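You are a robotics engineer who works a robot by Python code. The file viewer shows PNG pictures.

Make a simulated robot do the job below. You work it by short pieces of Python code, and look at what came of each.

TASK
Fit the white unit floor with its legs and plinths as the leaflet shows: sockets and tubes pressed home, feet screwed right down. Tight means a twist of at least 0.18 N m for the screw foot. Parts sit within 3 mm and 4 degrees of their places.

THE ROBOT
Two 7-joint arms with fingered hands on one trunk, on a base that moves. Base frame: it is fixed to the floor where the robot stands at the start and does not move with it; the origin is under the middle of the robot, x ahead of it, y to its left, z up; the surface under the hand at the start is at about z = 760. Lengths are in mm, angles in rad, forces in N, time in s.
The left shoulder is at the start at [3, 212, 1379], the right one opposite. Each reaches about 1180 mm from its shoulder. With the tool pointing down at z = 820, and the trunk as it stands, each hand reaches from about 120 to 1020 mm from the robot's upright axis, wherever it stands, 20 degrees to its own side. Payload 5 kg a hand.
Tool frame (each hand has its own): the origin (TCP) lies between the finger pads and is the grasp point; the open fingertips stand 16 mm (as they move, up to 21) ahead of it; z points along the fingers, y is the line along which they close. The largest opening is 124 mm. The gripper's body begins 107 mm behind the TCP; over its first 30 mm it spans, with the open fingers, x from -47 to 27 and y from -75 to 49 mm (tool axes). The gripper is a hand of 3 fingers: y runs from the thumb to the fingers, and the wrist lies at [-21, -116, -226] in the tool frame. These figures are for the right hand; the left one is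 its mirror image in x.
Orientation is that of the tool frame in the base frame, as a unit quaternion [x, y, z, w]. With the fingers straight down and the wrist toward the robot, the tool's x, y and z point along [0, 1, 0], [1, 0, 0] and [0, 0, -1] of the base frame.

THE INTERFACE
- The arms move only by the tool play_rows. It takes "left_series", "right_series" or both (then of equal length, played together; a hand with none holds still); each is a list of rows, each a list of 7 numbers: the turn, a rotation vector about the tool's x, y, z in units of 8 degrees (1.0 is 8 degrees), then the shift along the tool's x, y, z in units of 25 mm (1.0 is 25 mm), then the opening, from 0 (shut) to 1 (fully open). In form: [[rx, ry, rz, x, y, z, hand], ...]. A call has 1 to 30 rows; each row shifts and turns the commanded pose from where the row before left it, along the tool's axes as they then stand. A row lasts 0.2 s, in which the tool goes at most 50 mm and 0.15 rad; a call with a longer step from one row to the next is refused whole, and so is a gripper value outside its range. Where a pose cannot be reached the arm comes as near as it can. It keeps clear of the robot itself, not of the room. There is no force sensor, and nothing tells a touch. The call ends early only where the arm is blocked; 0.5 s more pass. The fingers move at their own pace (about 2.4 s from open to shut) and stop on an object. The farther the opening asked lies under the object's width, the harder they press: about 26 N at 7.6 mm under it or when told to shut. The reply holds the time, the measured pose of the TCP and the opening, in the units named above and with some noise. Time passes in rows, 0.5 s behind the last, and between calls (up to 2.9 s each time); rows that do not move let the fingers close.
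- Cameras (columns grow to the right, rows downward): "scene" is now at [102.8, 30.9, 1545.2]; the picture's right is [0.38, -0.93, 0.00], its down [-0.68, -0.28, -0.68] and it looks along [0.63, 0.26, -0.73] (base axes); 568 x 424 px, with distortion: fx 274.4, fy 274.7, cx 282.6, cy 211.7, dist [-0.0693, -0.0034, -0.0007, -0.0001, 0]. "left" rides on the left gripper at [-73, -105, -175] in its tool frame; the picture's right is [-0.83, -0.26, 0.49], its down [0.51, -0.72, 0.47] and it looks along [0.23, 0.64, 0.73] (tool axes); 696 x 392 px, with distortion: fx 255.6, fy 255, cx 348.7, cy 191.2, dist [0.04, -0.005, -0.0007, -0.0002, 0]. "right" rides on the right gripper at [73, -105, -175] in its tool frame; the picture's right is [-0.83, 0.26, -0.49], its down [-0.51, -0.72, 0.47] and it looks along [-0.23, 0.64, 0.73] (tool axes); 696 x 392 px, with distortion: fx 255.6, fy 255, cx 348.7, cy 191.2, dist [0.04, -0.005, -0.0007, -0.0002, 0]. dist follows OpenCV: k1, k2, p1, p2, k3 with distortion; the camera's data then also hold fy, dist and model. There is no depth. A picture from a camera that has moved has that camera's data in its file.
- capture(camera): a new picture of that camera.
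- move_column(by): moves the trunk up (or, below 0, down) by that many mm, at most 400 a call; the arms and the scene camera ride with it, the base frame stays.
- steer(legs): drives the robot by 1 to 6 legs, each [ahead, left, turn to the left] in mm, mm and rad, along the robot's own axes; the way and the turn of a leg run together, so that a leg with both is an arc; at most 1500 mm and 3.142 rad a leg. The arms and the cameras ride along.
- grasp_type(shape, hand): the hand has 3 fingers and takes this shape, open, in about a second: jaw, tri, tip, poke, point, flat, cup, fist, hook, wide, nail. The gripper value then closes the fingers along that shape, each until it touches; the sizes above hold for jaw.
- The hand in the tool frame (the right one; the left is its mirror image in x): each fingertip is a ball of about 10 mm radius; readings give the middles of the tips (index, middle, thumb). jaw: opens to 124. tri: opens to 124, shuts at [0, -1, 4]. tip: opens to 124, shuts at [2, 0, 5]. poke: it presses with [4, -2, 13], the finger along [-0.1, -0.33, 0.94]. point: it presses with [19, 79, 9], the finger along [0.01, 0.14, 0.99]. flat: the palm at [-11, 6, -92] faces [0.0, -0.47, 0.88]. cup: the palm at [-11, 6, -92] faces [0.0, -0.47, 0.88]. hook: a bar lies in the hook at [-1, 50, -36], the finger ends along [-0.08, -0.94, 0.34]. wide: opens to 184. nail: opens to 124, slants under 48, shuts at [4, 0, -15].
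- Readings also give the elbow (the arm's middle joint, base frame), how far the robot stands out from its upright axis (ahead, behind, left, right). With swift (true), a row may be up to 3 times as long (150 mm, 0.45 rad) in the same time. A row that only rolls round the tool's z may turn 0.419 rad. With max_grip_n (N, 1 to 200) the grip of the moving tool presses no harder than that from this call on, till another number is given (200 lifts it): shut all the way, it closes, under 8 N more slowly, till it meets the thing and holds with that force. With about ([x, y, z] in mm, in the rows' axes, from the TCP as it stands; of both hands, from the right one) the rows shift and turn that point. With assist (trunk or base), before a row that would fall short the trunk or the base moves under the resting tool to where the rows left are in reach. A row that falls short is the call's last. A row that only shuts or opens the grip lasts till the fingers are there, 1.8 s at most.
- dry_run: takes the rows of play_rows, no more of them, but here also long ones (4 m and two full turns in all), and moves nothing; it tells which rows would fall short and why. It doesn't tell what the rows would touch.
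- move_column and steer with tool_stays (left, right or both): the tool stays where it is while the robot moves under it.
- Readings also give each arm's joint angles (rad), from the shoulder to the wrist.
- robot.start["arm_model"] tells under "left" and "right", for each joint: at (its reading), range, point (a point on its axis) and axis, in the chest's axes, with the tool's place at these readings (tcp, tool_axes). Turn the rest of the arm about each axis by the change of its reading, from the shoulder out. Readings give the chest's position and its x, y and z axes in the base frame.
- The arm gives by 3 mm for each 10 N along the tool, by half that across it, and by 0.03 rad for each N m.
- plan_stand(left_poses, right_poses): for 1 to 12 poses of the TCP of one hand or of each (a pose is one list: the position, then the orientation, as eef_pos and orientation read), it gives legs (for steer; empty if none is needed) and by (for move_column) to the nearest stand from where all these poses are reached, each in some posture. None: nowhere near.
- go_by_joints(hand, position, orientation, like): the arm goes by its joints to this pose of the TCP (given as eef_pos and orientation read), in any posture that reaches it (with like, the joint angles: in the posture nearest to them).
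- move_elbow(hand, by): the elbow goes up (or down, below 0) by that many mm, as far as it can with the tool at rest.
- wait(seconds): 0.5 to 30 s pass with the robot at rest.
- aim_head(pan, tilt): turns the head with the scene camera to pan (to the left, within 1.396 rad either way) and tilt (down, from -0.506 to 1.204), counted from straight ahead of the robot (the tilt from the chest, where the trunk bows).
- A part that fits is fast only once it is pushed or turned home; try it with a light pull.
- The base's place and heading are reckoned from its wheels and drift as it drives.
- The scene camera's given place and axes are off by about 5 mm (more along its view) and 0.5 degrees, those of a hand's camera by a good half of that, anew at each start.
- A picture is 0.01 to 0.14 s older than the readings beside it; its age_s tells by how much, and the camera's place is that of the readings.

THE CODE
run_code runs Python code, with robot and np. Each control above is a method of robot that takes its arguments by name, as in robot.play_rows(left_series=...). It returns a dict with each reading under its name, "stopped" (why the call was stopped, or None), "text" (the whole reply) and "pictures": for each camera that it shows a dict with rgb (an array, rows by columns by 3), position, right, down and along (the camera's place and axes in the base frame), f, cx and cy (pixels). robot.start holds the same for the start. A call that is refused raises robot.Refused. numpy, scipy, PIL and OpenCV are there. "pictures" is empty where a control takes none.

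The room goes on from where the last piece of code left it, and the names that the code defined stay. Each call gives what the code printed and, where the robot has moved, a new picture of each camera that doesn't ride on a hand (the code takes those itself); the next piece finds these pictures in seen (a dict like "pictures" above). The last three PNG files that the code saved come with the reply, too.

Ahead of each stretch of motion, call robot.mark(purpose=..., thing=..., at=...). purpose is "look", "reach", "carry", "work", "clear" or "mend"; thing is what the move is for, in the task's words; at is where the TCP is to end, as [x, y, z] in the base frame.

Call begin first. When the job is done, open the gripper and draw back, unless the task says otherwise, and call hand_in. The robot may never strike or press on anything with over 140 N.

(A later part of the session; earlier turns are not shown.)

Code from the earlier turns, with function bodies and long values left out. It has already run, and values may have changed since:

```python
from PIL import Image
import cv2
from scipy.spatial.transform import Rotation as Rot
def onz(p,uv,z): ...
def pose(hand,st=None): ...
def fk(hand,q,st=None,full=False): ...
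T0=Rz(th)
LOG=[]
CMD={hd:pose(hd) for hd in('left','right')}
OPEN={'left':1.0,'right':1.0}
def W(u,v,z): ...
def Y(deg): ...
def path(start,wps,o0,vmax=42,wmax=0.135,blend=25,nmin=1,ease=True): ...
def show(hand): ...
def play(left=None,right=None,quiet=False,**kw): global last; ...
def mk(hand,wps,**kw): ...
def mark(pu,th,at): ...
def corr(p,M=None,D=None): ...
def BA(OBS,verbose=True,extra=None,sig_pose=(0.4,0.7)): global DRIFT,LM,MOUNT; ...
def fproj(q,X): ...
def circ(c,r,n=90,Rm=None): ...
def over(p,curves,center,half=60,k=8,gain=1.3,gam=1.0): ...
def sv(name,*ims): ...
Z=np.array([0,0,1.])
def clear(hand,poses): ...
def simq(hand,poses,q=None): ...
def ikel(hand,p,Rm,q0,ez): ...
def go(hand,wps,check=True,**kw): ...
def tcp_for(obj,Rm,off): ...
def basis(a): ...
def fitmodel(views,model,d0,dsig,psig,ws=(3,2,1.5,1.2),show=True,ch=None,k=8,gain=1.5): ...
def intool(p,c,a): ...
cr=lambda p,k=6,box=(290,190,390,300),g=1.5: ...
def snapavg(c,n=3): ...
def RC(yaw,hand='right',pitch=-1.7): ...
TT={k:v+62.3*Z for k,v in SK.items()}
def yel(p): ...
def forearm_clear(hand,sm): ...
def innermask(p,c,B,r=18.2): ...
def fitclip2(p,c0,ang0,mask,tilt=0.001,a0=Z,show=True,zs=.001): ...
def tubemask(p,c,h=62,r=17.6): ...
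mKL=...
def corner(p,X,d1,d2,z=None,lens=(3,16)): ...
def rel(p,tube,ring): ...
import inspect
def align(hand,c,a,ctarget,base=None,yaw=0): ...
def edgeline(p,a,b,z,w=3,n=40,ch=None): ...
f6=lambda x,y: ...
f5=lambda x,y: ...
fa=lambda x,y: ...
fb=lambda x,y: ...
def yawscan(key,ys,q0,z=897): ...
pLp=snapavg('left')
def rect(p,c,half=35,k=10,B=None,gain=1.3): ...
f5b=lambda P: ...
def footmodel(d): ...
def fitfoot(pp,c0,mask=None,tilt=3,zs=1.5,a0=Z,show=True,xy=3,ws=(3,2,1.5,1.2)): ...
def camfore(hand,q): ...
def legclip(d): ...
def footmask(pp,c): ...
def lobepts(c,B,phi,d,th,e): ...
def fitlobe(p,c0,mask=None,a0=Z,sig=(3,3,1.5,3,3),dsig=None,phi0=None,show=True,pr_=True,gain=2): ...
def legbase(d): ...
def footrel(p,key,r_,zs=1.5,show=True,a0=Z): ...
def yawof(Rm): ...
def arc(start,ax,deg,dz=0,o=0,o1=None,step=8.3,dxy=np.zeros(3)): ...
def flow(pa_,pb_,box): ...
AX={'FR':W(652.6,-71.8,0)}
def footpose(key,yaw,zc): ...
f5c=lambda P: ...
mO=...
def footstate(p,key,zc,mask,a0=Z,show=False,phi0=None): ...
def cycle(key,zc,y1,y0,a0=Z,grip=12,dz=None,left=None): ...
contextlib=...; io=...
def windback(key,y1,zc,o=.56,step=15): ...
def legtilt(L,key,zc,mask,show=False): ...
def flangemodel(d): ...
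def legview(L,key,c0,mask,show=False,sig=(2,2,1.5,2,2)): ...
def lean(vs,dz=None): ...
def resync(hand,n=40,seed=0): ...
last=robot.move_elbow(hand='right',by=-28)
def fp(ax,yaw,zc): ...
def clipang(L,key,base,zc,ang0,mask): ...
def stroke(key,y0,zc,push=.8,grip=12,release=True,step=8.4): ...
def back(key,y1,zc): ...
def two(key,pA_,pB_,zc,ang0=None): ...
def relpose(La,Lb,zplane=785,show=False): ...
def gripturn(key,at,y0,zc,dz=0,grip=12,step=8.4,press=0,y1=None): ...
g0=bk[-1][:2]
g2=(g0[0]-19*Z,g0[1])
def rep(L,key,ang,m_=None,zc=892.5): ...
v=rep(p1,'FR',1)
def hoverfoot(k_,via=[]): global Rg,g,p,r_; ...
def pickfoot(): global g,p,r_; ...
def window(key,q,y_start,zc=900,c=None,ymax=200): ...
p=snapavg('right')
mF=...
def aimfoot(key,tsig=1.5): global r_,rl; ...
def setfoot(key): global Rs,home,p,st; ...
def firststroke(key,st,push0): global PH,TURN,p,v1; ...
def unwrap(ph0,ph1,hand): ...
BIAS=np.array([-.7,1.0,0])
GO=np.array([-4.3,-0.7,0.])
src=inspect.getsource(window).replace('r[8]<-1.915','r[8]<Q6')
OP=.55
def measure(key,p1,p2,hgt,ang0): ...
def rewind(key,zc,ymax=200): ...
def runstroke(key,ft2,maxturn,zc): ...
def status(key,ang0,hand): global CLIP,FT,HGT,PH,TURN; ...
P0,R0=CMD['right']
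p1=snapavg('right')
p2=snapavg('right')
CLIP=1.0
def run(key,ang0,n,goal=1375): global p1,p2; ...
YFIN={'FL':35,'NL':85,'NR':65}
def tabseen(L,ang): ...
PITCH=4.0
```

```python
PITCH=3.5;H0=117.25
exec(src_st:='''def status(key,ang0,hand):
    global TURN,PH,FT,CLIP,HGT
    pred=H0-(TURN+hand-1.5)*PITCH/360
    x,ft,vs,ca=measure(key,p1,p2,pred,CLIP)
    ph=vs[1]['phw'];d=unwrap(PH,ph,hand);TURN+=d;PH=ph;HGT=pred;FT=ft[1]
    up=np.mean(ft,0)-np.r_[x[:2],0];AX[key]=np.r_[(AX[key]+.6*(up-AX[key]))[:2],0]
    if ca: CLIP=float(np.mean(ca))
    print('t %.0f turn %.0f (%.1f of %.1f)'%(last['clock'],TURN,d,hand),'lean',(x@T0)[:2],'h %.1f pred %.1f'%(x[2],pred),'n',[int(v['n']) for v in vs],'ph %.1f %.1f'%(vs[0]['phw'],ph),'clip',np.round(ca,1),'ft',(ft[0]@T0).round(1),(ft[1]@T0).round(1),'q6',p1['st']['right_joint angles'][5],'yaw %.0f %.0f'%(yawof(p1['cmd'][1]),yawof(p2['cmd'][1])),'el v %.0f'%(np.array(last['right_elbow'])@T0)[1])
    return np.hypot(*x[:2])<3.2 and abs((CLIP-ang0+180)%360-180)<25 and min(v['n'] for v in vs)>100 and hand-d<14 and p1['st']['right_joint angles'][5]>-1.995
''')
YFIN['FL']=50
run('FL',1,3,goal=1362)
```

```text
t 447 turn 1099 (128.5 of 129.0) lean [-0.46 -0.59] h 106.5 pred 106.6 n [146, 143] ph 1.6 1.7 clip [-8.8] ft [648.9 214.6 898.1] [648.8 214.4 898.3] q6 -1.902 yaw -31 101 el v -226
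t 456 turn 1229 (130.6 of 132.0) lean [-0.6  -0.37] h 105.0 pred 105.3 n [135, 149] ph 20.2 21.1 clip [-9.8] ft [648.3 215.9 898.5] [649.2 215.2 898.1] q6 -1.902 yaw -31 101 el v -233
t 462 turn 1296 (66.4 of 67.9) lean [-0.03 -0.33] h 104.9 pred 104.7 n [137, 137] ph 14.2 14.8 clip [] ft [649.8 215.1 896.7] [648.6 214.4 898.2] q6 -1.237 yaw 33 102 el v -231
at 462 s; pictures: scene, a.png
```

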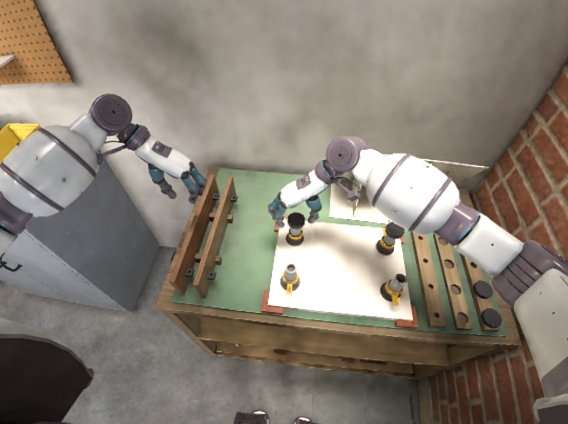

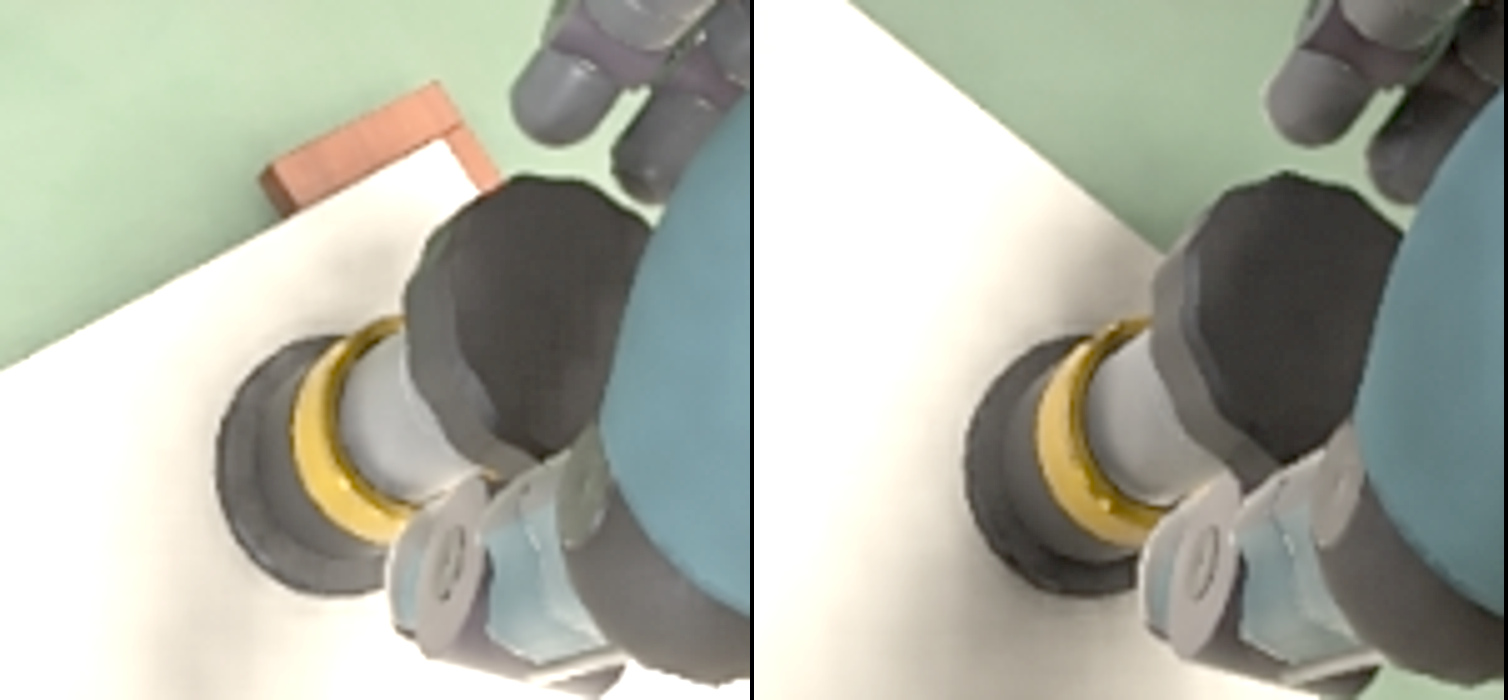

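```python
YFIN['FL']=42
run('FL',1,1,goal=1385)
pl_=snapavg('left',4)
def leftclip(pl_,key,ang):
    with contextlib.redirect_stdout(io.StringIO()):
        d,rl,im=fitmodel([(pl_,np.r_[TT[key][:2],789.3],mKL)],flangemodel,[0],np.array([.001]),np.array([6,6,.01,.01,.01]),show=False,ws=(4,3,2,1.5,1.2))
    b=rl[0][0];return fitclip2(pl_,b+38.3*Z,ang+np.degrees(.108),mKL+[tubemask(pl_,b+38*Z),innermask(pl_,b+38.3*Z,basis(Z))])
rr,im=leftclip(pl_,'FL',-10);sv('b.png',im,over(pl_,[TT['FL'][None]],TT['FL']-30*Z,50,6,1.3,.7))
```

```text
t 468 turn 1385 (89.0 of 90.8) lean [ 0.42 -1.  ] h 103.0 pred 103.8 n [140, 142] ph 16.5 15.8 clip [] ft [649.9 213.7 895.3] [650.  213.5 896.8] q6 -1.456 yaw 11 38 el v -243
view 203 c [650.89 216.43 827.6 ] tilt [0. 0.] ang -16.7 grow -0.55 pin [690.84 204.46]
at 468 s; pictures: scene, a.png, b.png
```

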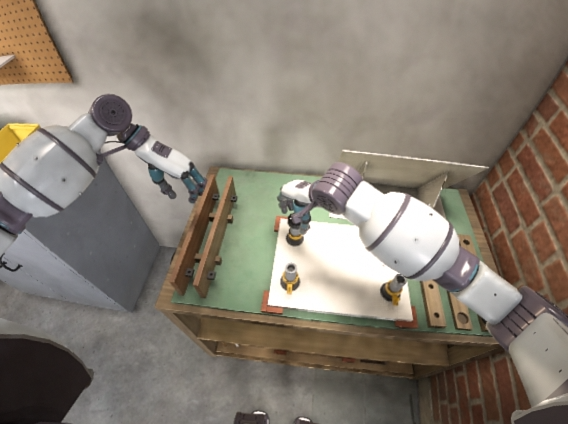

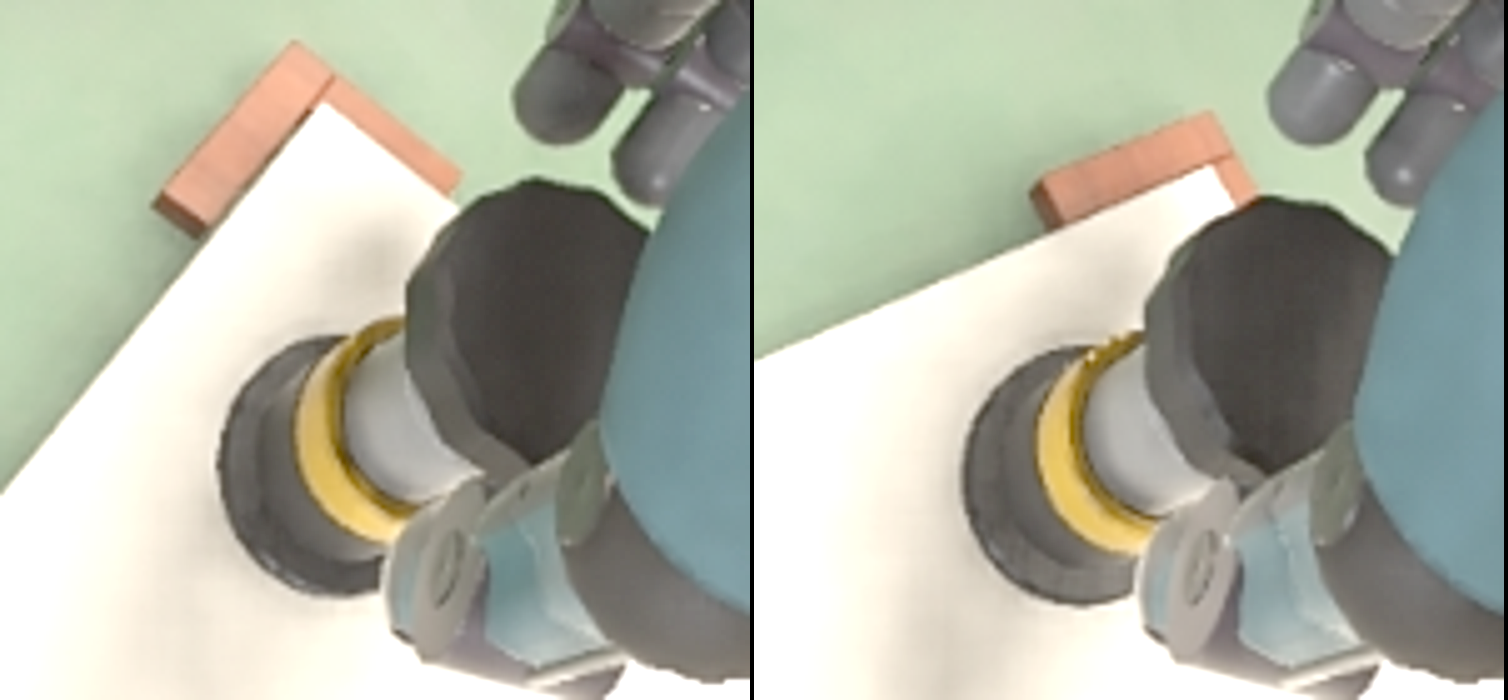

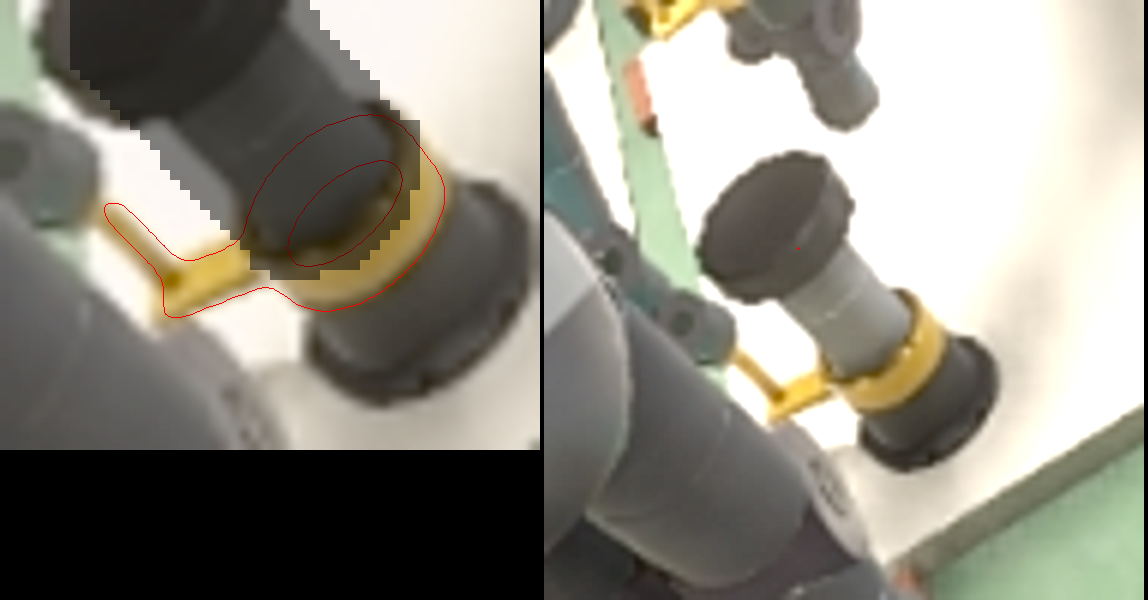

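```python
leftclip(pLp,'FL',0)
def pressgrip(key):
    global g0,g2,p
    y=yawof(CMD['right'][1]);Rm=Y(y);off=np.array([-4.5,-2.3,0]);zc=FT[2]*.5+.5*(892.6+1.2)
    g0=(tcp_for(np.r_[FT[:2],zc+6.6],Rm,off),Rm);g2=(tcp_for(np.r_[AX[key][:2],zc+6.6-18.5],Rm,off),Rm)
    mark("work","screw foot",g2[0])
    return [(*g0,OP),(*g0,0)]+path(g0,[(*g2,0)],0,vmax=4.5,ease=False)
def tstate(key,hand,ang=None):
    global TURN,PH,p,v
    p=snapavg('right');m_=mO if last['right_width']>55 else mF;v=legview(p,key,np.r_[TT[key][:2],892.6],m_)
    d=(PH-v['phw'])%30;d+=30*np.floor((hand+(7 if hand>=0 else 20)-d)/30);TURN+=d;PH=v['phw']
    pp_,RR_=pose('right');rot=np.degrees(Rot.from_matrix(RR_@CMD['right'][1].T).as_rotvec())[2];s_=''
    if ang is not None and tabseen(p,ang):
        rr,v['imc']=clipang(p,key,v['base'],892.6,ang,m_);v['clip']=rr;s_='clip %.1f pin %s'%(rr[2],((rr[0]+41.7*rr[1][:,0]-v['base'])@T0)[:2])
    print('turn %.1f (%.1f of %.1f)'%(TURN,d,hand),'press %.1f give %.2f'%((pp_-CMD['right'][0])[2],rot),'n',v['n'],'at 103.2',(v['o']+v['dir']*(103.2-v['o'][2])/v['dir'][2])@T0,'h %.1f'%v['rel'][2],'ct',v['ct'],'thumb x',last['right_fingertips'][2][0],'yaw %.0f'%yawof(CMD['right'][1]),s_)
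    sv('a.png',cr(p,5,(240,180,390,320),1.3))
pa=pressgrip('FL');pa+=arc(g2,AX['FL'],-44,-.4,step=7.5)
play(right=pa,max_grip_n=200,quiet=True);tstate('FL',44)
```

```text
view 121 c [649.52 212.71 827.6 ] tilt [0. 0.] ang -10.0 grow -0.60 pin [690.59 205.49]
turn 1428.5 (43.9 of 44.0) press 5.1 give 0.30 n 92 at 103.2 [  0.02  -0.46 103.2 ] h 102.9 ct [-8.08 -1.09 -3.41] thumb x 0.7 yaw -6
at 472 s; pictures: scene, a.png
```

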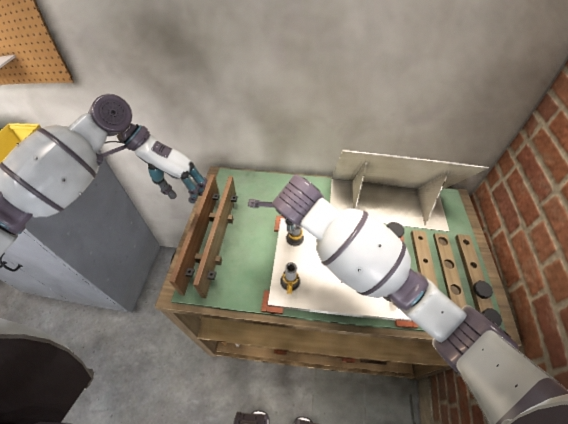

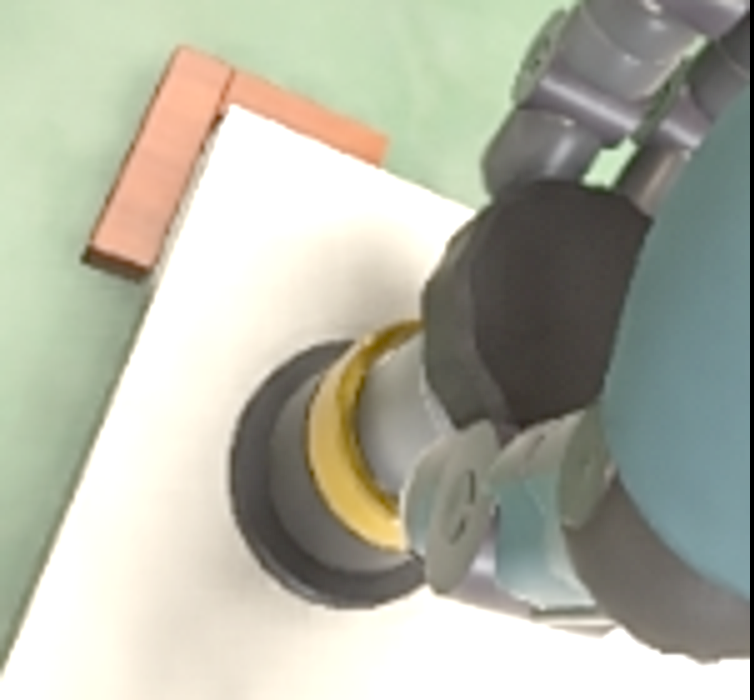

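```python
def rebase(key=None):
    global FT
    c=resync('right',25);d=c[0]-CMD['right'][0];CMD['right']=c
    if key: AX[key]=AX[key]+np.r_[d[:2],0];FT=FT+d
rebase('FL');show('right');print(last['right_fingertips'])
```

```text
right 25 shift [-0.85  2.62 -3.03] rot [ 0.12  0.08 -0.22] res [0.3  0.27 0.23] per tip 0.83
right t 472.2 tcp [651.41 223.69 888.1 ] err [0.07 1.92 8.14] rot [ 0.08 -0.51  0.52] w 40.8 
   elbow [ 317.8  -156.37  993.2 ] q [0.646, 0.356, -0.956, 1.932, 0.07, -1.621, 1.08] chest [26.7, 196.6, 1380.7]  
[[9.6, 26.5, 5.0], [-16.7, 29.6, 5.1], [0.7, -35.7, 3.0]]
at 472 s; pictures: scene
```

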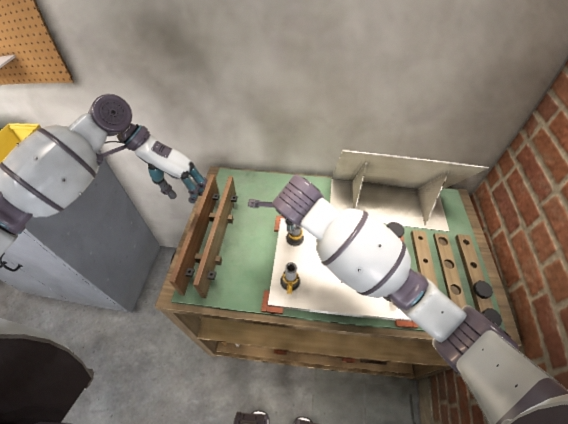

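```python
def footcmd(p,v,hgt=103.2,c=None):
    cp,cR=c or p['cmd'];pt=v['base']+v['o']+v['dir']*(hgt-v['o'][2])/v['dir'][2];return cp+cR@(intool(p,pt,Z)[0]-BIAS)
P0,R0=CMD['right'];rel=[(P0+4*Z,R0,0),(P0+8*Z,R0,0),(P0+8*Z,R0,OP)]
mark("mend","screw foot",P0+19*Z)
Rm=Y(8);gt=(tcp_for(np.r_[AX['FL'][:2],892.3+7.5],Rm,[-4.5,-2.3,0]),Rm)
play(right=rel+path(rel[-1][:2],[(*gt,OP)],OP,wmax=.13,ease=False),quiet=True)
tstate('FL',0);FT=footcmd(p,v);print(FT@T0,AX['FL']@T0)
```

```text
turn 1428.2 (-0.3 of 0.0) press -1.0 give -0.22 n 139 at 103.2 [  0.01  -0.61 103.2 ] h 103.1 ct [-6.99 -1.02  6.96] thumb x 0.0 yaw 8 
[649.02 215.85 892.97] [648.58 217.54   0.  ]
at 475 s; pictures: scene, a.png
```

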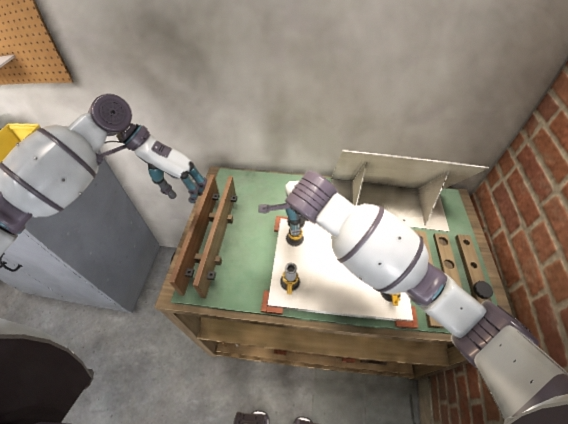

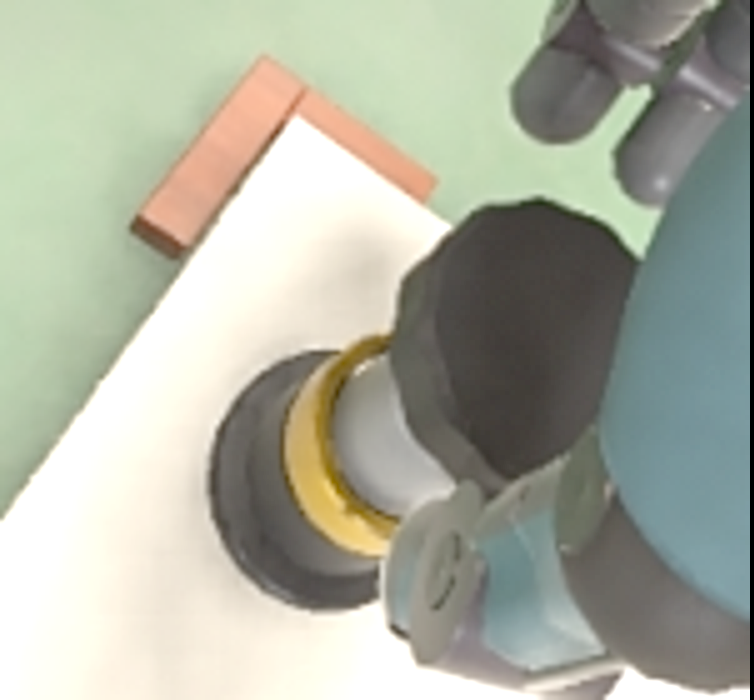

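```python
def rimpress(key,turn):
    global g0,g2
    y=yawof(CMD['right'][1]);Rm=Y(y);off=np.array([-4.6,-2.5,7.3]);lean_=(v['o']+v['dir']*(103.2-v['o'][2])/v['dir'][2])*[1,1,0]
    g0=(tcp_for(FT,Rm,off),Rm);g2=(g0[0]-19.5*Z-lean_*.8,Rm);AX[key]=np.r_[(FT-lean_*.8)[:2],0]
    mark("work","screw foot",g2[0])
    play(right=[(*g0,OP),(*g0,0)],max_grip_n=200,quiet=True)
    pa=path(g0,[(*g2,0)],0,vmax=3.9,ease=False)+arc(g2,AX[key],-turn,-turn/360*PITCH,step=6.5)
    play(right=pa,quiet=True)
rimpress('FL',24);tstate('FL',24)
```

```text
turn 1445.0 (16.8 of 24.0) press 14.9 give 0.41 n 94 at 103.2 [ -0.69  -0.07 103.2 ] h 103.2 ct [-7.08 -3.28  3.21] thumb x -5.3 yaw -16
at 479 s; pictures: scene, a.png
```

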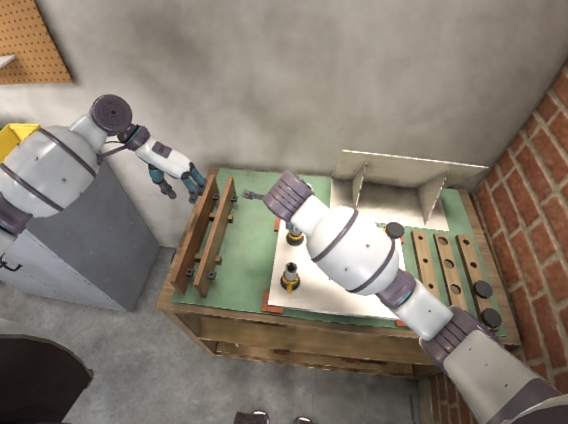

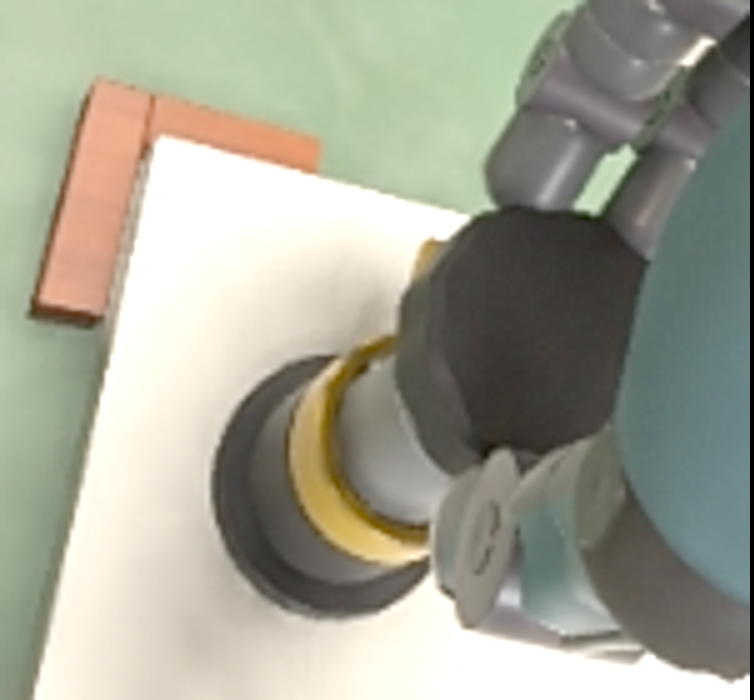

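```python
play(right=arc(CMD['right'],AX['FL'],-14,-.5,step=5),quiet=True);tstate('FL',14,-12);print(last['right_joint angles'],last['right_fingertips'])
sv('b.png',v['imc']) if 'imc' in v else None
```

```text
turn 1456.0 (11.0 of 14.0) press 15.1 give 0.87 n 97 at 103.2 [ -0.71   0.37 103.2 ] h 102.0 ct [-7.74 -2.5   4.13] thumb x -5.7 yaw -30 
[0.621, 0.225, -0.909, 1.866, -0.113, -1.869, 1.321] [[9.1, 24.1, 3.6], [-16.1, 28.6, 3.7], [-5.7, -37.1, 2.9]]
at 481 s; pictures: scene, a.png
```

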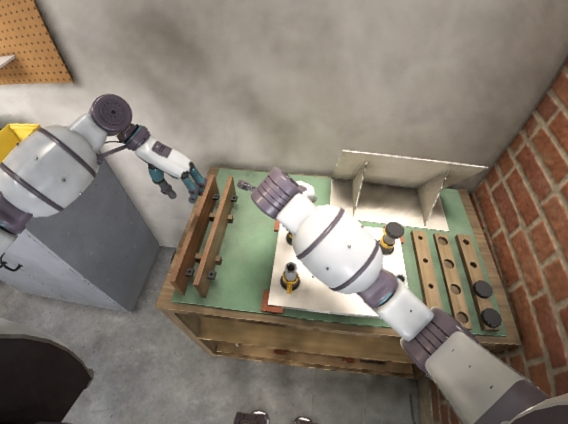

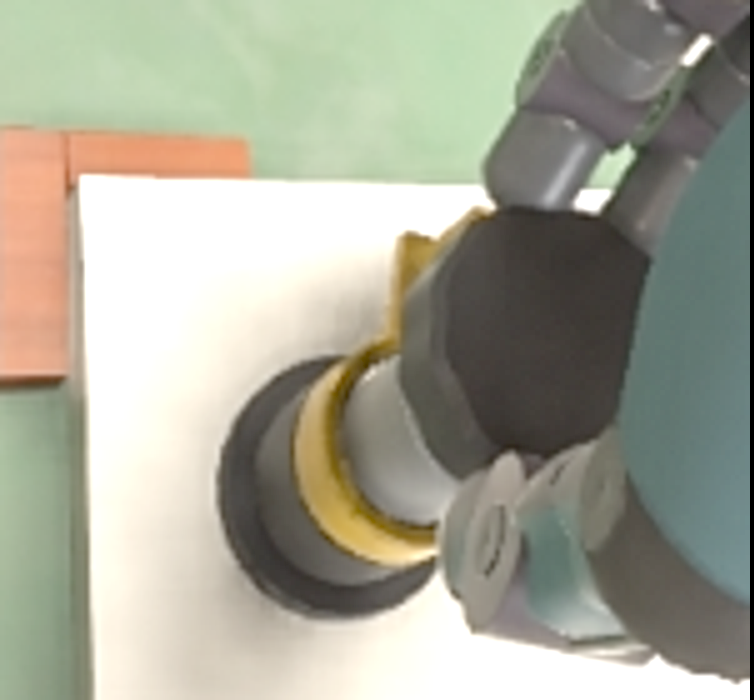

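```python
def clipfit(L,v,ang0,mask):
    th=np.linspace(0,2*np.pi,60);fm=cv2.convexHull(fproj(corr(L),np.vstack([circ(v['c']+2*Z,25.5,40),circ(v['c'],26.2,40),circ(v['c']-11.8*Z,26.2,40)])).astype(np.float32))[:,0]
    return fitclip2(L,v['base']+38.3*Z,ang0+np.degrees(.108),mask+[tubemask(L,v['base']+28*Z),innermask(L,v['base']+38.3*Z,basis(Z)),fm])
rr,im=clipfit(p,v,-18,mF);sv('a.png',im)
f5d=lambda x,y:(240+(x+.5)/5-.5,180+(y+.5)/5-.5)
c,d,s_=edgeline(p,f5d(389,325),f5d(398,245),815.6,ch=[1,1,-2],w=1.5,n=16);print(np.degrees(np.arctan2(d[1],d[0])),s_,c-v['base']@T0)
c,d,s_=edgeline(p,f5d(90,177),f5d(470,184),789.3,w=2,n=30);print('panel far edge',np.degrees(np.arctan2(d[1],d[0])),s_,c-v['base']@T0)
c,d,s_=edgeline(p,f5d(90,600),f5d(80,200),789.3,w=1.5,n=30);print('panel left edge',np.degrees(np.arctan2(d[1],d[0])),s_,c-v['base']@T0)
```

```text
view 207 c [649.15 212.88 827.6 ] tilt [0. 0.] ang -18.2 grow 0.60 pin [688.76 199.84]
-15.889838916551923 0.06595784371496485 [38.29 -5.77 26.3 ]
panel far edge -89.20132152952857 0.1838063227858124 [75.3   8.53  0.  ]
panel left edge 0.47268931463816927 0.07716534468769135 [20.17 55.37  0.  ]
at 481 s; pictures: a.png
```

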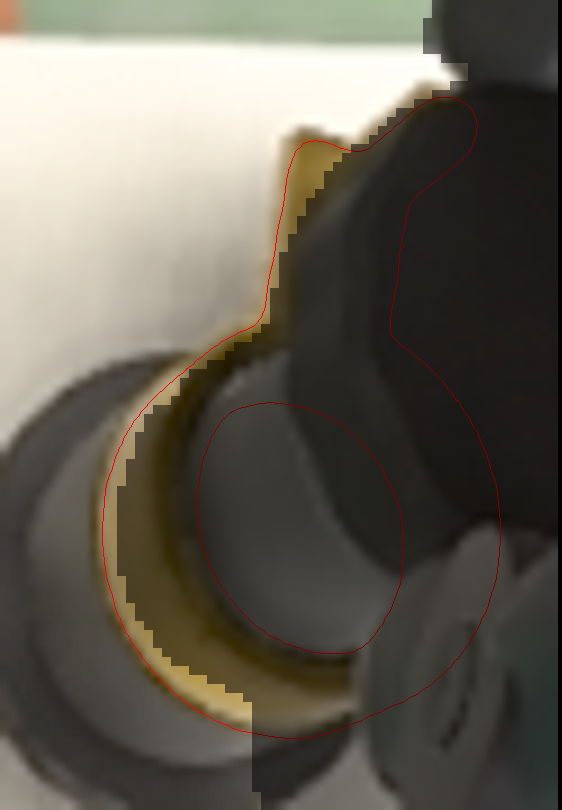

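```python
T_t=TURN;P0,R0=CMD['right'];g3=(P0+13*Z+R0@np.array([1.6,0,0]),R0);axn=g3[0]+R0@np.array([-7.0,-3.5,0])
mark("work","clip",g3[0])
play(right=path((P0,R0),[(*g3,0)],0,vmax=4.4,ease=False)+arc(g3,axn,19,0,step=5),quiet=True);tstate('FL',-19)
print('leg turned back',T_t-TURN)
```

```text
turn 1443.6 (-12.5 of -19.0) press 3.7 give -0.29 n 96 at 103.2 [ -0.02  -0.27 103.2 ] h 104.4 ct [-6.21 -3.4   5.  ] thumb x -2.5 yaw -11 
leg turned back 12.450658682034145
at 483 s; pictures: scene, a.png
```

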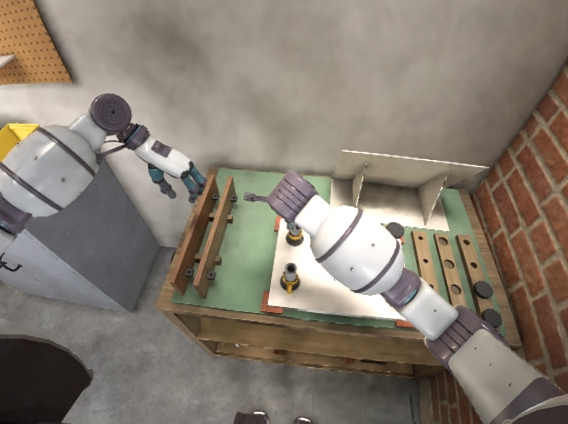

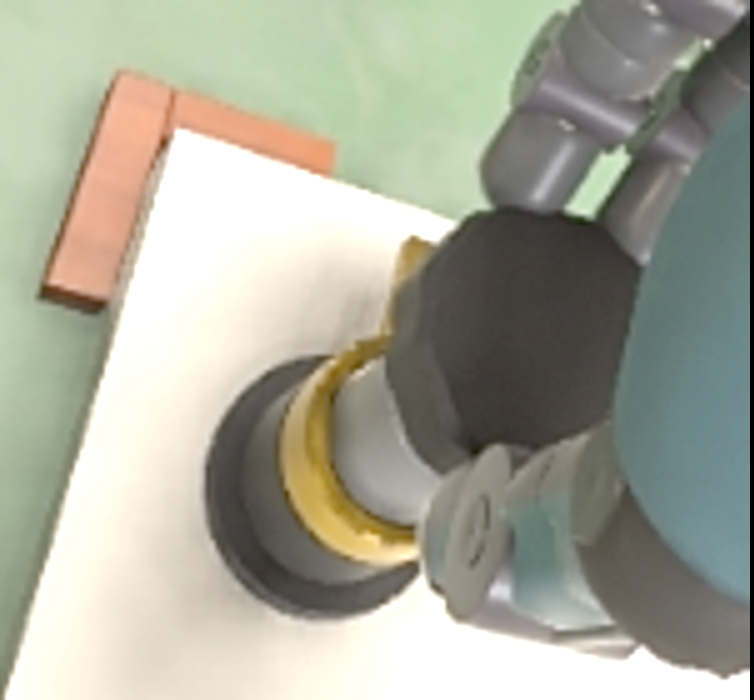

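```python
def cornerang(L,base,uv): P=(onz(corr(L),uv,819.6)-base)@T0;return np.degrees(np.arctan2(P[1],P[0])).round(1),np.hypot(*P[:2]).round(1)
vA=legview(LOG[207],'FL',np.r_[TT['FL'][:2],892.6],mF)
def ycorner(L,guess,w=5):
    # leftmost-topmost point of the yellow tab near the guess, in a 10x picture
    x0,y0=int(guess[0])-w,int(guess[1])-w;im=np.array(Image.fromarray(L['rgb']).crop((x0,y0,x0+2*w,y0+2*w)).resize((20*w,20*w),Image.BICUBIC)).astype(float)
    m=im[...,2]<(im[...,2].max()+np.percentile(im[...,2],12))/2;ys,xs=np.nonzero(m);i=np.argsort(xs+ys*.9)[:12]
    return (x0+(xs[i].mean()+.5)/10-.5,y0+(ys[i].mean()+.5)/10-.5)
ca=ycorner(LOG[207],f5d(400,237));cb=ycorner(p,f5d(404,238));print(ca,cb,cornerang(LOG[207],vA['base'],ca),cornerang(p,v['base'],cb))
L=LOG[171];vB=legview(L,'FR',np.r_[TT['FR'][:2],892.6],mO);print('FR ref (clip 2.6):',cornerang(L,vB['base'],ycorner(L,f5d(262,264))))
```

```text
(np.float64(319.1166666666667), np.float64(227.0)) (np.float64(319.96666666666664), np.float64(228.0)) (np.float64(-8.5), np.float64(48.9)) (np.float64(4.5), np.float64(48.8))
FR ref (clip 2.6): (np.float64(11.0), np.float64(49.8))
at 483 s; pictures: none, as the robot has not moved
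```

```python
P0,R0=CMD['right'];axn=P0+R0@(v['ct']-BIAS)
pa=arc((P0,R0),axn,4.6,0,step=5);g4=pa[-1][:2]
pa+=[(g4[0]-d*Z,g4[1],0) for d in(4,7.5,7.5,3,-2)]
play(right=pa,quiet=True)
mark("clear","screw foot",g4[0]+45*Z)
play(right=[(*CMD['right'],.56)],quiet=True);tstate('FL',-4.6)
print(cornerang(p,v['base'],ycorner(p,f5d(404,238))))
```

```text
turn 1437.0 (-6.6 of -4.6) press 0.4 give -0.11 n 139 at 103.2 [ -0.3    0.07 103.2 ] h 102.8 ct [-6.7  -1.9   2.77] thumb x -0.1 yaw -6 
(np.float64(11.1), np.float64(48.9))
at 486 s; pictures: scene, a.png
```

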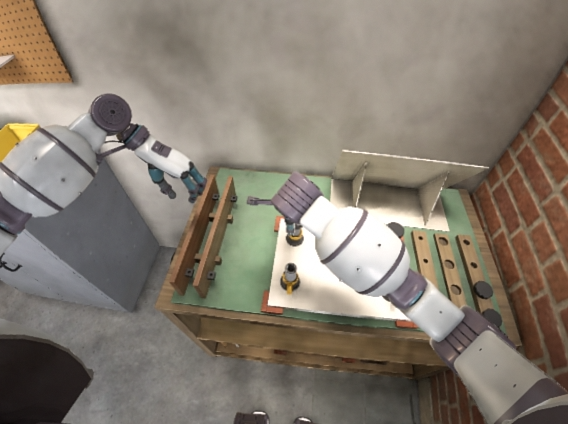

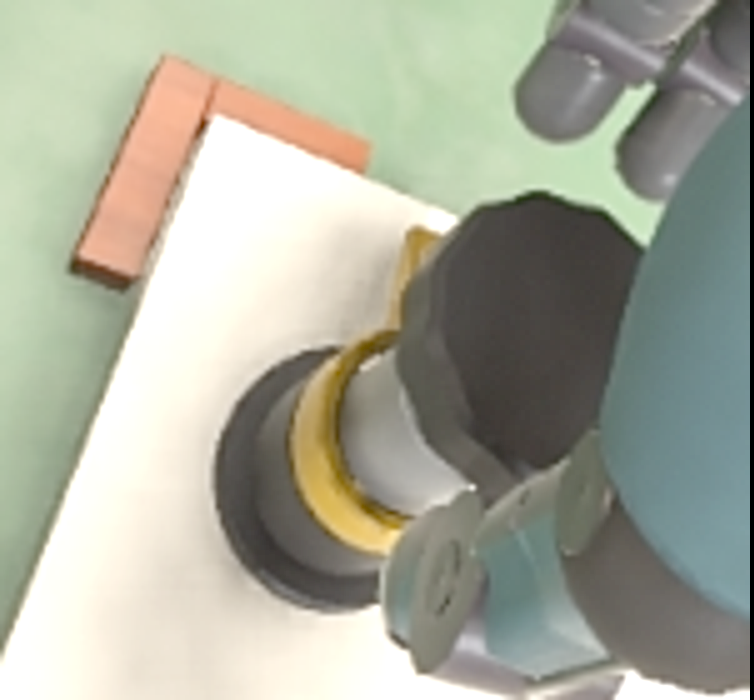

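```python
rebase()
P0,R0=CMD['right'];Rg=RC(-15,pitch=-1.2);g=tcp_for(LM['f2'],Rg,[-5,-1.5,5.3])
via=[(P0+40*Z,R0,.56),(W(590,60,945),RC(-15,pitch=-1.2),.55),(W(555,-200,935),RC(-22,pitch=-1.2),.55)]
pa=mk('right',via+[(g+75*Z+T0@np.array([0,25,0]),RC(-18,pitch=-1.2),.54),(g+34*Z,Rg,.53)],vmax=40)
q=np.array(last['right_joint angles']);print(np.array(last['right_elbow'])@T0)
for ez in(None,960,940,925,915):
    q_=q if ez is None else ikel('right',P0,R0,q,ez)[0];sm=simq('right',pa,q_);print(ez,fk('right',q_,full=True)[2][3]@T0,sm[:,1].min().round(),sm[-1,:3].round())
```

```text
right 25 shift [ 0.14 -0.6  -0.27] rot [-0.02 -0.01  0.04] res [0.23 0.18 0.21] per tip 0.34
[ 321.57 -156.78  992.5 ]
None [ 320.27 -153.09  993.  ] -496.0 [  87. -494. 1319.]
960 [ 282.58 -113.31  960.  ] -422.0 [ -14. -422. 1133.]
940 [253.28 -76.99 940.  ] -361.0 [ -26. -361. 1057.]
925 [222.98 -33.08 925.  ] -300.0 [ -20. -300. 1001.]
915 [181.98  37.46 916.34] -217.0 [   8. -217.  947.]
at 486 s; pictures: scene
```

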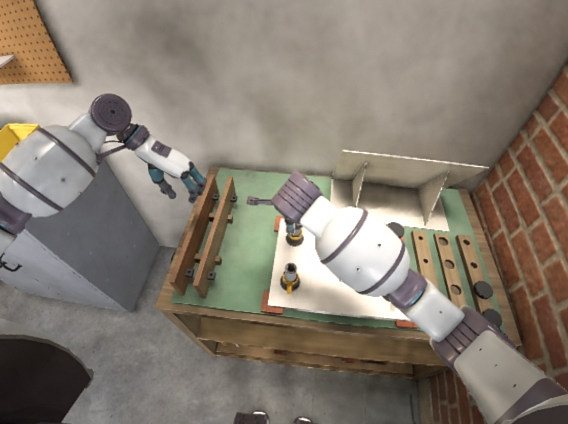

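```python
def lower_for(wps,vmin=-310):
    pa=mk('right',wps,vmax=40);q=np.array(last['right_joint angles']);e0=last['right_elbow'][2];ez=e0
    while True:
        q_=q if ez==e0 else ikel('right',*CMD['right'],q,ez)[0];sm=simq('right',pa,q_)
        if sm[:,1].min()>vmin or ez<880: break
        ez-=4
    print('elbow by',ez-e0,'-> min v',sm[:,1].min().round(),'fore',forearm_clear('right',sm).min());return ez-e0
go('right',[(P0+40*Z,R0,.56)],vmax=25)
pFL=snapavg('right');rep(pFL,'FL',2)
by=lower_for(via[1:]+[(g+75*Z+T0@np.array([0,25,0]),RC(-18,pitch=-1.2),.54),(g+34*Z,Rg,.53)])
mark("reach","screw foot",g)
last=robot.move_elbow(hand='right',by=float(by));show('right');rebase()
hoverfoot('f2',via[1:])
```

```text
sim: elbow v -152.0 -149.0 z 995.0 1002.0 end elbow [ 336. -149. 1002.] q [ 0.69  0.34 -0.92  1.98  0.1  -1.72  1.05] err 0.0 stand 122.0
right t 487.2 tcp [651.79 222.54 934.2 ] err [-0.49  0.38 -0.57] rot [ 0.   -0.15 -0.15] w 69.2 
   elbow [ 337.26 -150.33 1000.9 ] q [0.684, 0.337, -0.923, 1.984, 0.101, -1.723, 1.061] chest [27.3, 197.0, 1382.2]  
210 n 153 rel [  0.58  -0.64 101.61] phase 23.5 tool 0.1 ct [-7.36 -0.75 43.6 ] clip 2.7 pin-base [40.98  2.67]
elbow by -68.0 -> min v -305.0 fore 154.0
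right t 488.6 tcp [652.31 222.78 934.1 ] err [ 0.04  0.63 -0.67] rot [ 0.02  0.01 -0.15] w 69.2 
   elbow [256.6  -47.23 939.6 ] q [0.457, 0.108, -0.635, 1.984, -0.152, -1.716, 0.714] chest [29.1, 198.1, 1380.9]  
right 25 shift [-0.03  0.01 -0.  ] rot [-0.01  0.   -0.01] res [0.22 0.19 0.21] per tip 0.34
sim: elbow v -330.0 -61.0 z 929.0 1027.0 end elbow [ -24. -330. 1027.] q [-0.24  0.69  0.32  1.98  0.54 -1.08  0.33] err 0.0 stand 107.0
clock: 492.3
left_eef_pos: [560.0, 592.7, 985.6]
left_orientation: [0.998, 0.063, 0.0, -0.001]
left_width: 37.1
left_shape: jaw
left_fingertips: [[-8.2, 27.3, 5.5], [14.9, 28.8, 4.6], [-0.9, -30.1, 4.5]]
left_joint angles: [0.611, 0.983, -0.468, 1.763, 1.656, -1.464, -1.107]
left_elbow: [140.2, 814.5, 1146.1]
right_eef_pos: [571.0, -243.2, 889.9]
right_orientation: [0.779, 0.627, 0.004, 0.003]
right_width: 66.8
right_shape: jaw
right_fingertips: [[7.9, 42.9, 5.9], [-15.4, 43.3, 4.4], [-0.1, -44.0, 2.4]]
right_joint angles: [-0.237, 0.805, 0.225, 2.117, 0.482, -1.196, 0.613]
right_elbow: [28.7, -367.5, 1060.1]
right joints allow a turn about the tool's z of: [4.189, -3.84]
trunk travel left (down, up): [-563.0, 1.0]
robot x, y, heading: [46.3, 202.7, 0.111]
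stands out: [628.0, 260.0, 695.0, 652.0]
chest position: [29.4, 197.7, 1381.0]
chest axes: [[0.9867, 0.1096, -0.1197], [-0.1105, 0.9939, -0.0004], [0.119, 0.0137, 0.9928]]
head pan, tilt: [0.122, 0.902]
stopped in row 17 (right hand): the arm was blocked; the commanded pose is now the measured one
right t 492.3 tcp [ 541.46 -303.33  889.9 ] err [ 2.82 46.6  46.17] rot [ 0.32  0.58 -3.53] w 66.8 
   elbow [ -11.08 -368.45 1060.1 ] q [-0.237, 0.805, 0.225, 2.117, 0.482, -1.196, 0.613] chest [29.4, 197.7, 1381.0] STOP stopped in row 17 (right hand): the arm was blocked; the commanded pose is now the measured one
view 211 c [ 535.59 -354.82  804.4 ] tilt [-0.01 -0.09] +- [0.14 0.18 0.3  0.19 0.19] n 61 71 | tool [-50.71   9.78  85.71] [0.05 0.7 ] phase world 17.2 tool 5.8
at 492 s; pictures: scene, a.png
```

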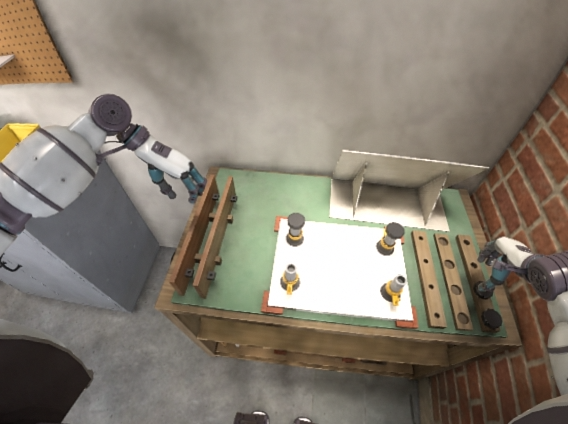

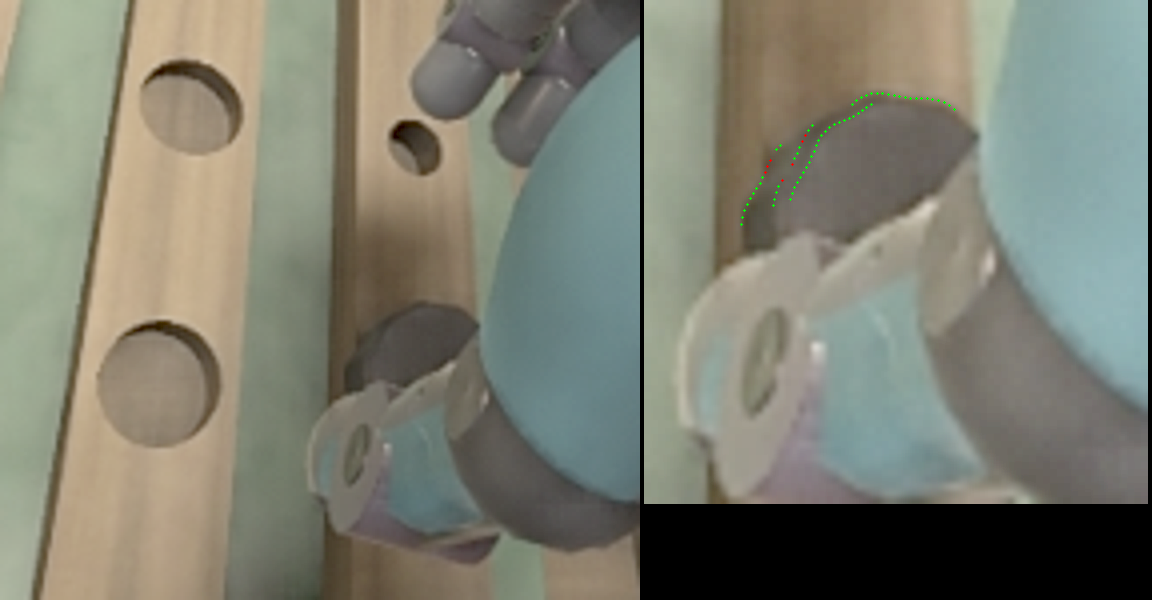

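```python
rebase();OPEN['right']=.54
pl_=snapavg('left',3);e=np.array(last['right_elbow'])
print(fproj(corr(pl_),e[None]),e@T0)
wall=np.array([W(u,-465,z) for u in np.arange(-200,700,25) for z in(0,770,1060)])
im=cr(pl_,2,(0,0,696,392),1.2);im=np.ascontiguousarray(im)
for uv in fproj(corr(pl_),wall): cv2.circle(im,(int(uv[0]*2),int(uv[1]*2)),2,(0,255,0),-1)
cv2.circle(im,tuple(int(x*2) for x in fproj(corr(pl_),e[None])[0]),5,(255,0,0),-1)
sv('a.png',im)
for L in LOG:
    el=np.array(L['st']['right_elbow'])@T0
    if L['cam']=='right' and el[0]<70 and el[1]<-290: print(L['id'],el.round(),(np.array(L['st']['right_eef_pos'])@T0).round(),end=' | ')
```

```text
right 25 shift [ 2.93 47.59 47.66] rot [ 0.28  0.36 -3.5 ] res [0.13 0.14 0.23] per tip 1.01
[[ 480.52 -275.73]] [ -11.08 -368.45 1060.1 ]
40 [ -17. -339. 1037.] [ 532. -196.  830.] | 45 [-102. -299. 1029.] [ 451. -196.  830.] | 46 [ -24. -312. 1011.] [ 502. -111.  841.] | 64 [  -9. -332. 1026.] [ 537. -273.  872.] | 70 [ -90. -327. 1052.] [ 454. -276.  870.] | 71 [   1. -333. 1026.] [ 498. -116.  900.] | 72 [  19. -296.  992.] [504. -69. 878.] | 73 [  10. -291.  992.] [504. -67. 864.] | 74 [  10. -291.  992.] [505. -68. 867.] | 77 [  10. -291.  992.] [504. -69. 864.] | 120 [  63. -327. 1009.] [ 624. -350.  842.] | 122 [  63. -315. 1003.] [ 624. -349.  809.] | 123 [  64. -327. 1010.] [ 625. -349.  842.] | 211 [ -11. -368. 1060.] [ 541. -303.  890.] |
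at 492 s; pictures: scene, a.png
```

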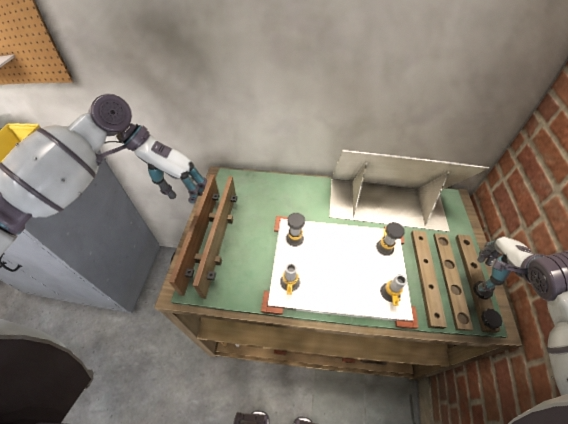

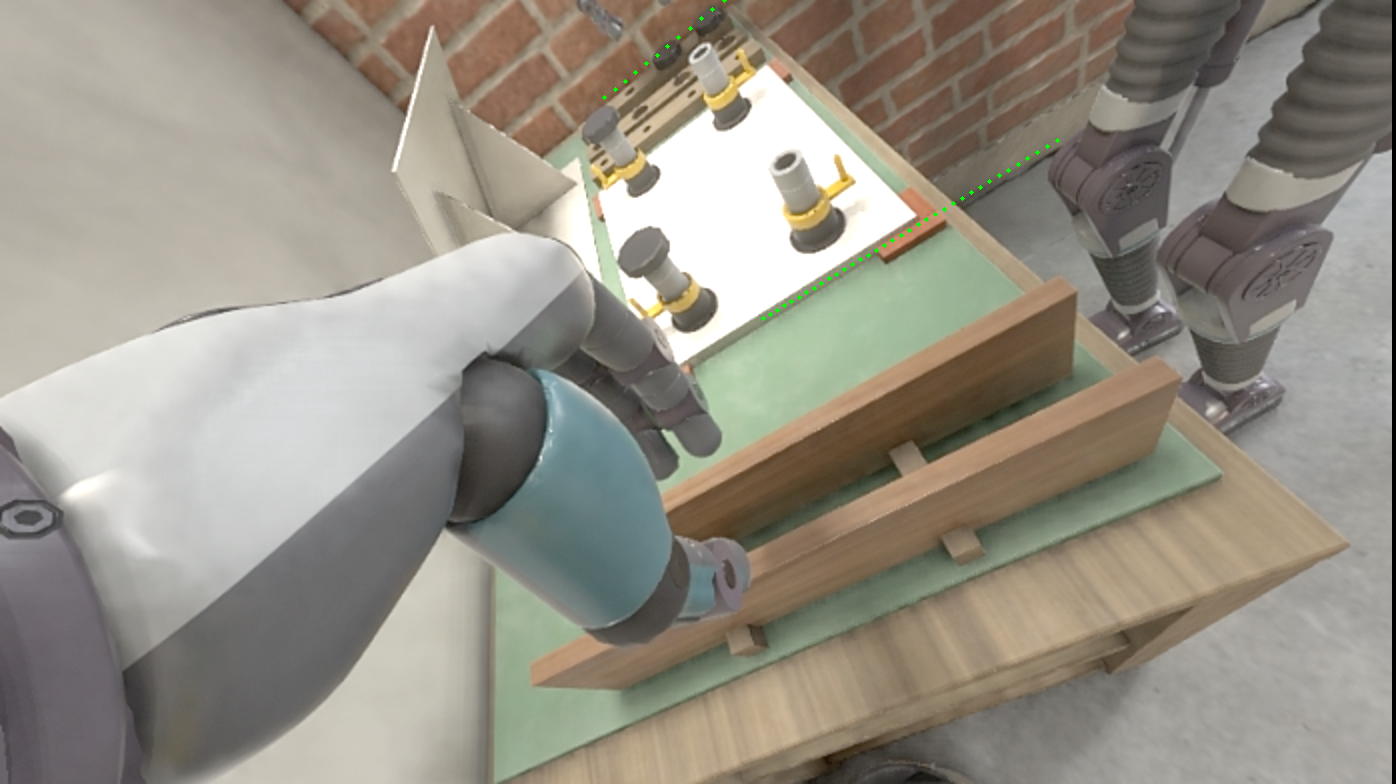

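```python
mark("mend","screw foot",g+34*Z)
q=np.array(last['right_joint angles'])
for ez in(1000,980,960,945):
    q_=ikel('right',*CMD['right'],q,ez)[0];sm=simq('right',mk('right',[(g+34*Z,Rg,.53)]),q_);print(ez,fk('right',q_,full=True)[2][3]@T0,q_,sm[-1,:3].round())
last=robot.move_elbow(hand='right',by=-90);show('right');rebase()
```

```text
1000 [  -5.58 -302.75 1000.  ] [-0.17  0.61  0.31  2.12  0.44 -1.29  0.41] [ -22. -313. 1012.]
980 [   0.08 -275.59  980.  ] [-0.14  0.54  0.34  2.12  0.42 -1.32  0.34] [ -17. -287.  991.]
960 [   8.96 -244.2   960.  ] [-0.11  0.46  0.38  2.12  0.4  -1.36  0.25] [  -8. -258.  970.]
945 [  18.65 -216.67  945.  ] [-0.08  0.4   0.41  2.12  0.38 -1.39  0.18] [   2. -232.  955.]
right t 496.0 tcp [ 541.12 -303.7   890.2 ] err [-0.45 -1.36 -1.19] rot [ 0.01  0.05 -0.02] w 66.8 
   elbow [280.66 108.78 966.6 ] q [0.56, -0.332, 1.075, 2.119, -0.07, -1.564, -0.845] chest [30.3, 197.5, 1380.1]  
right 25 shift [0. 0. 0.] rot [0. 0. 0.] res [0.13 0.14 0.23] per tip 1.01
at 496 s; pictures: scene
```

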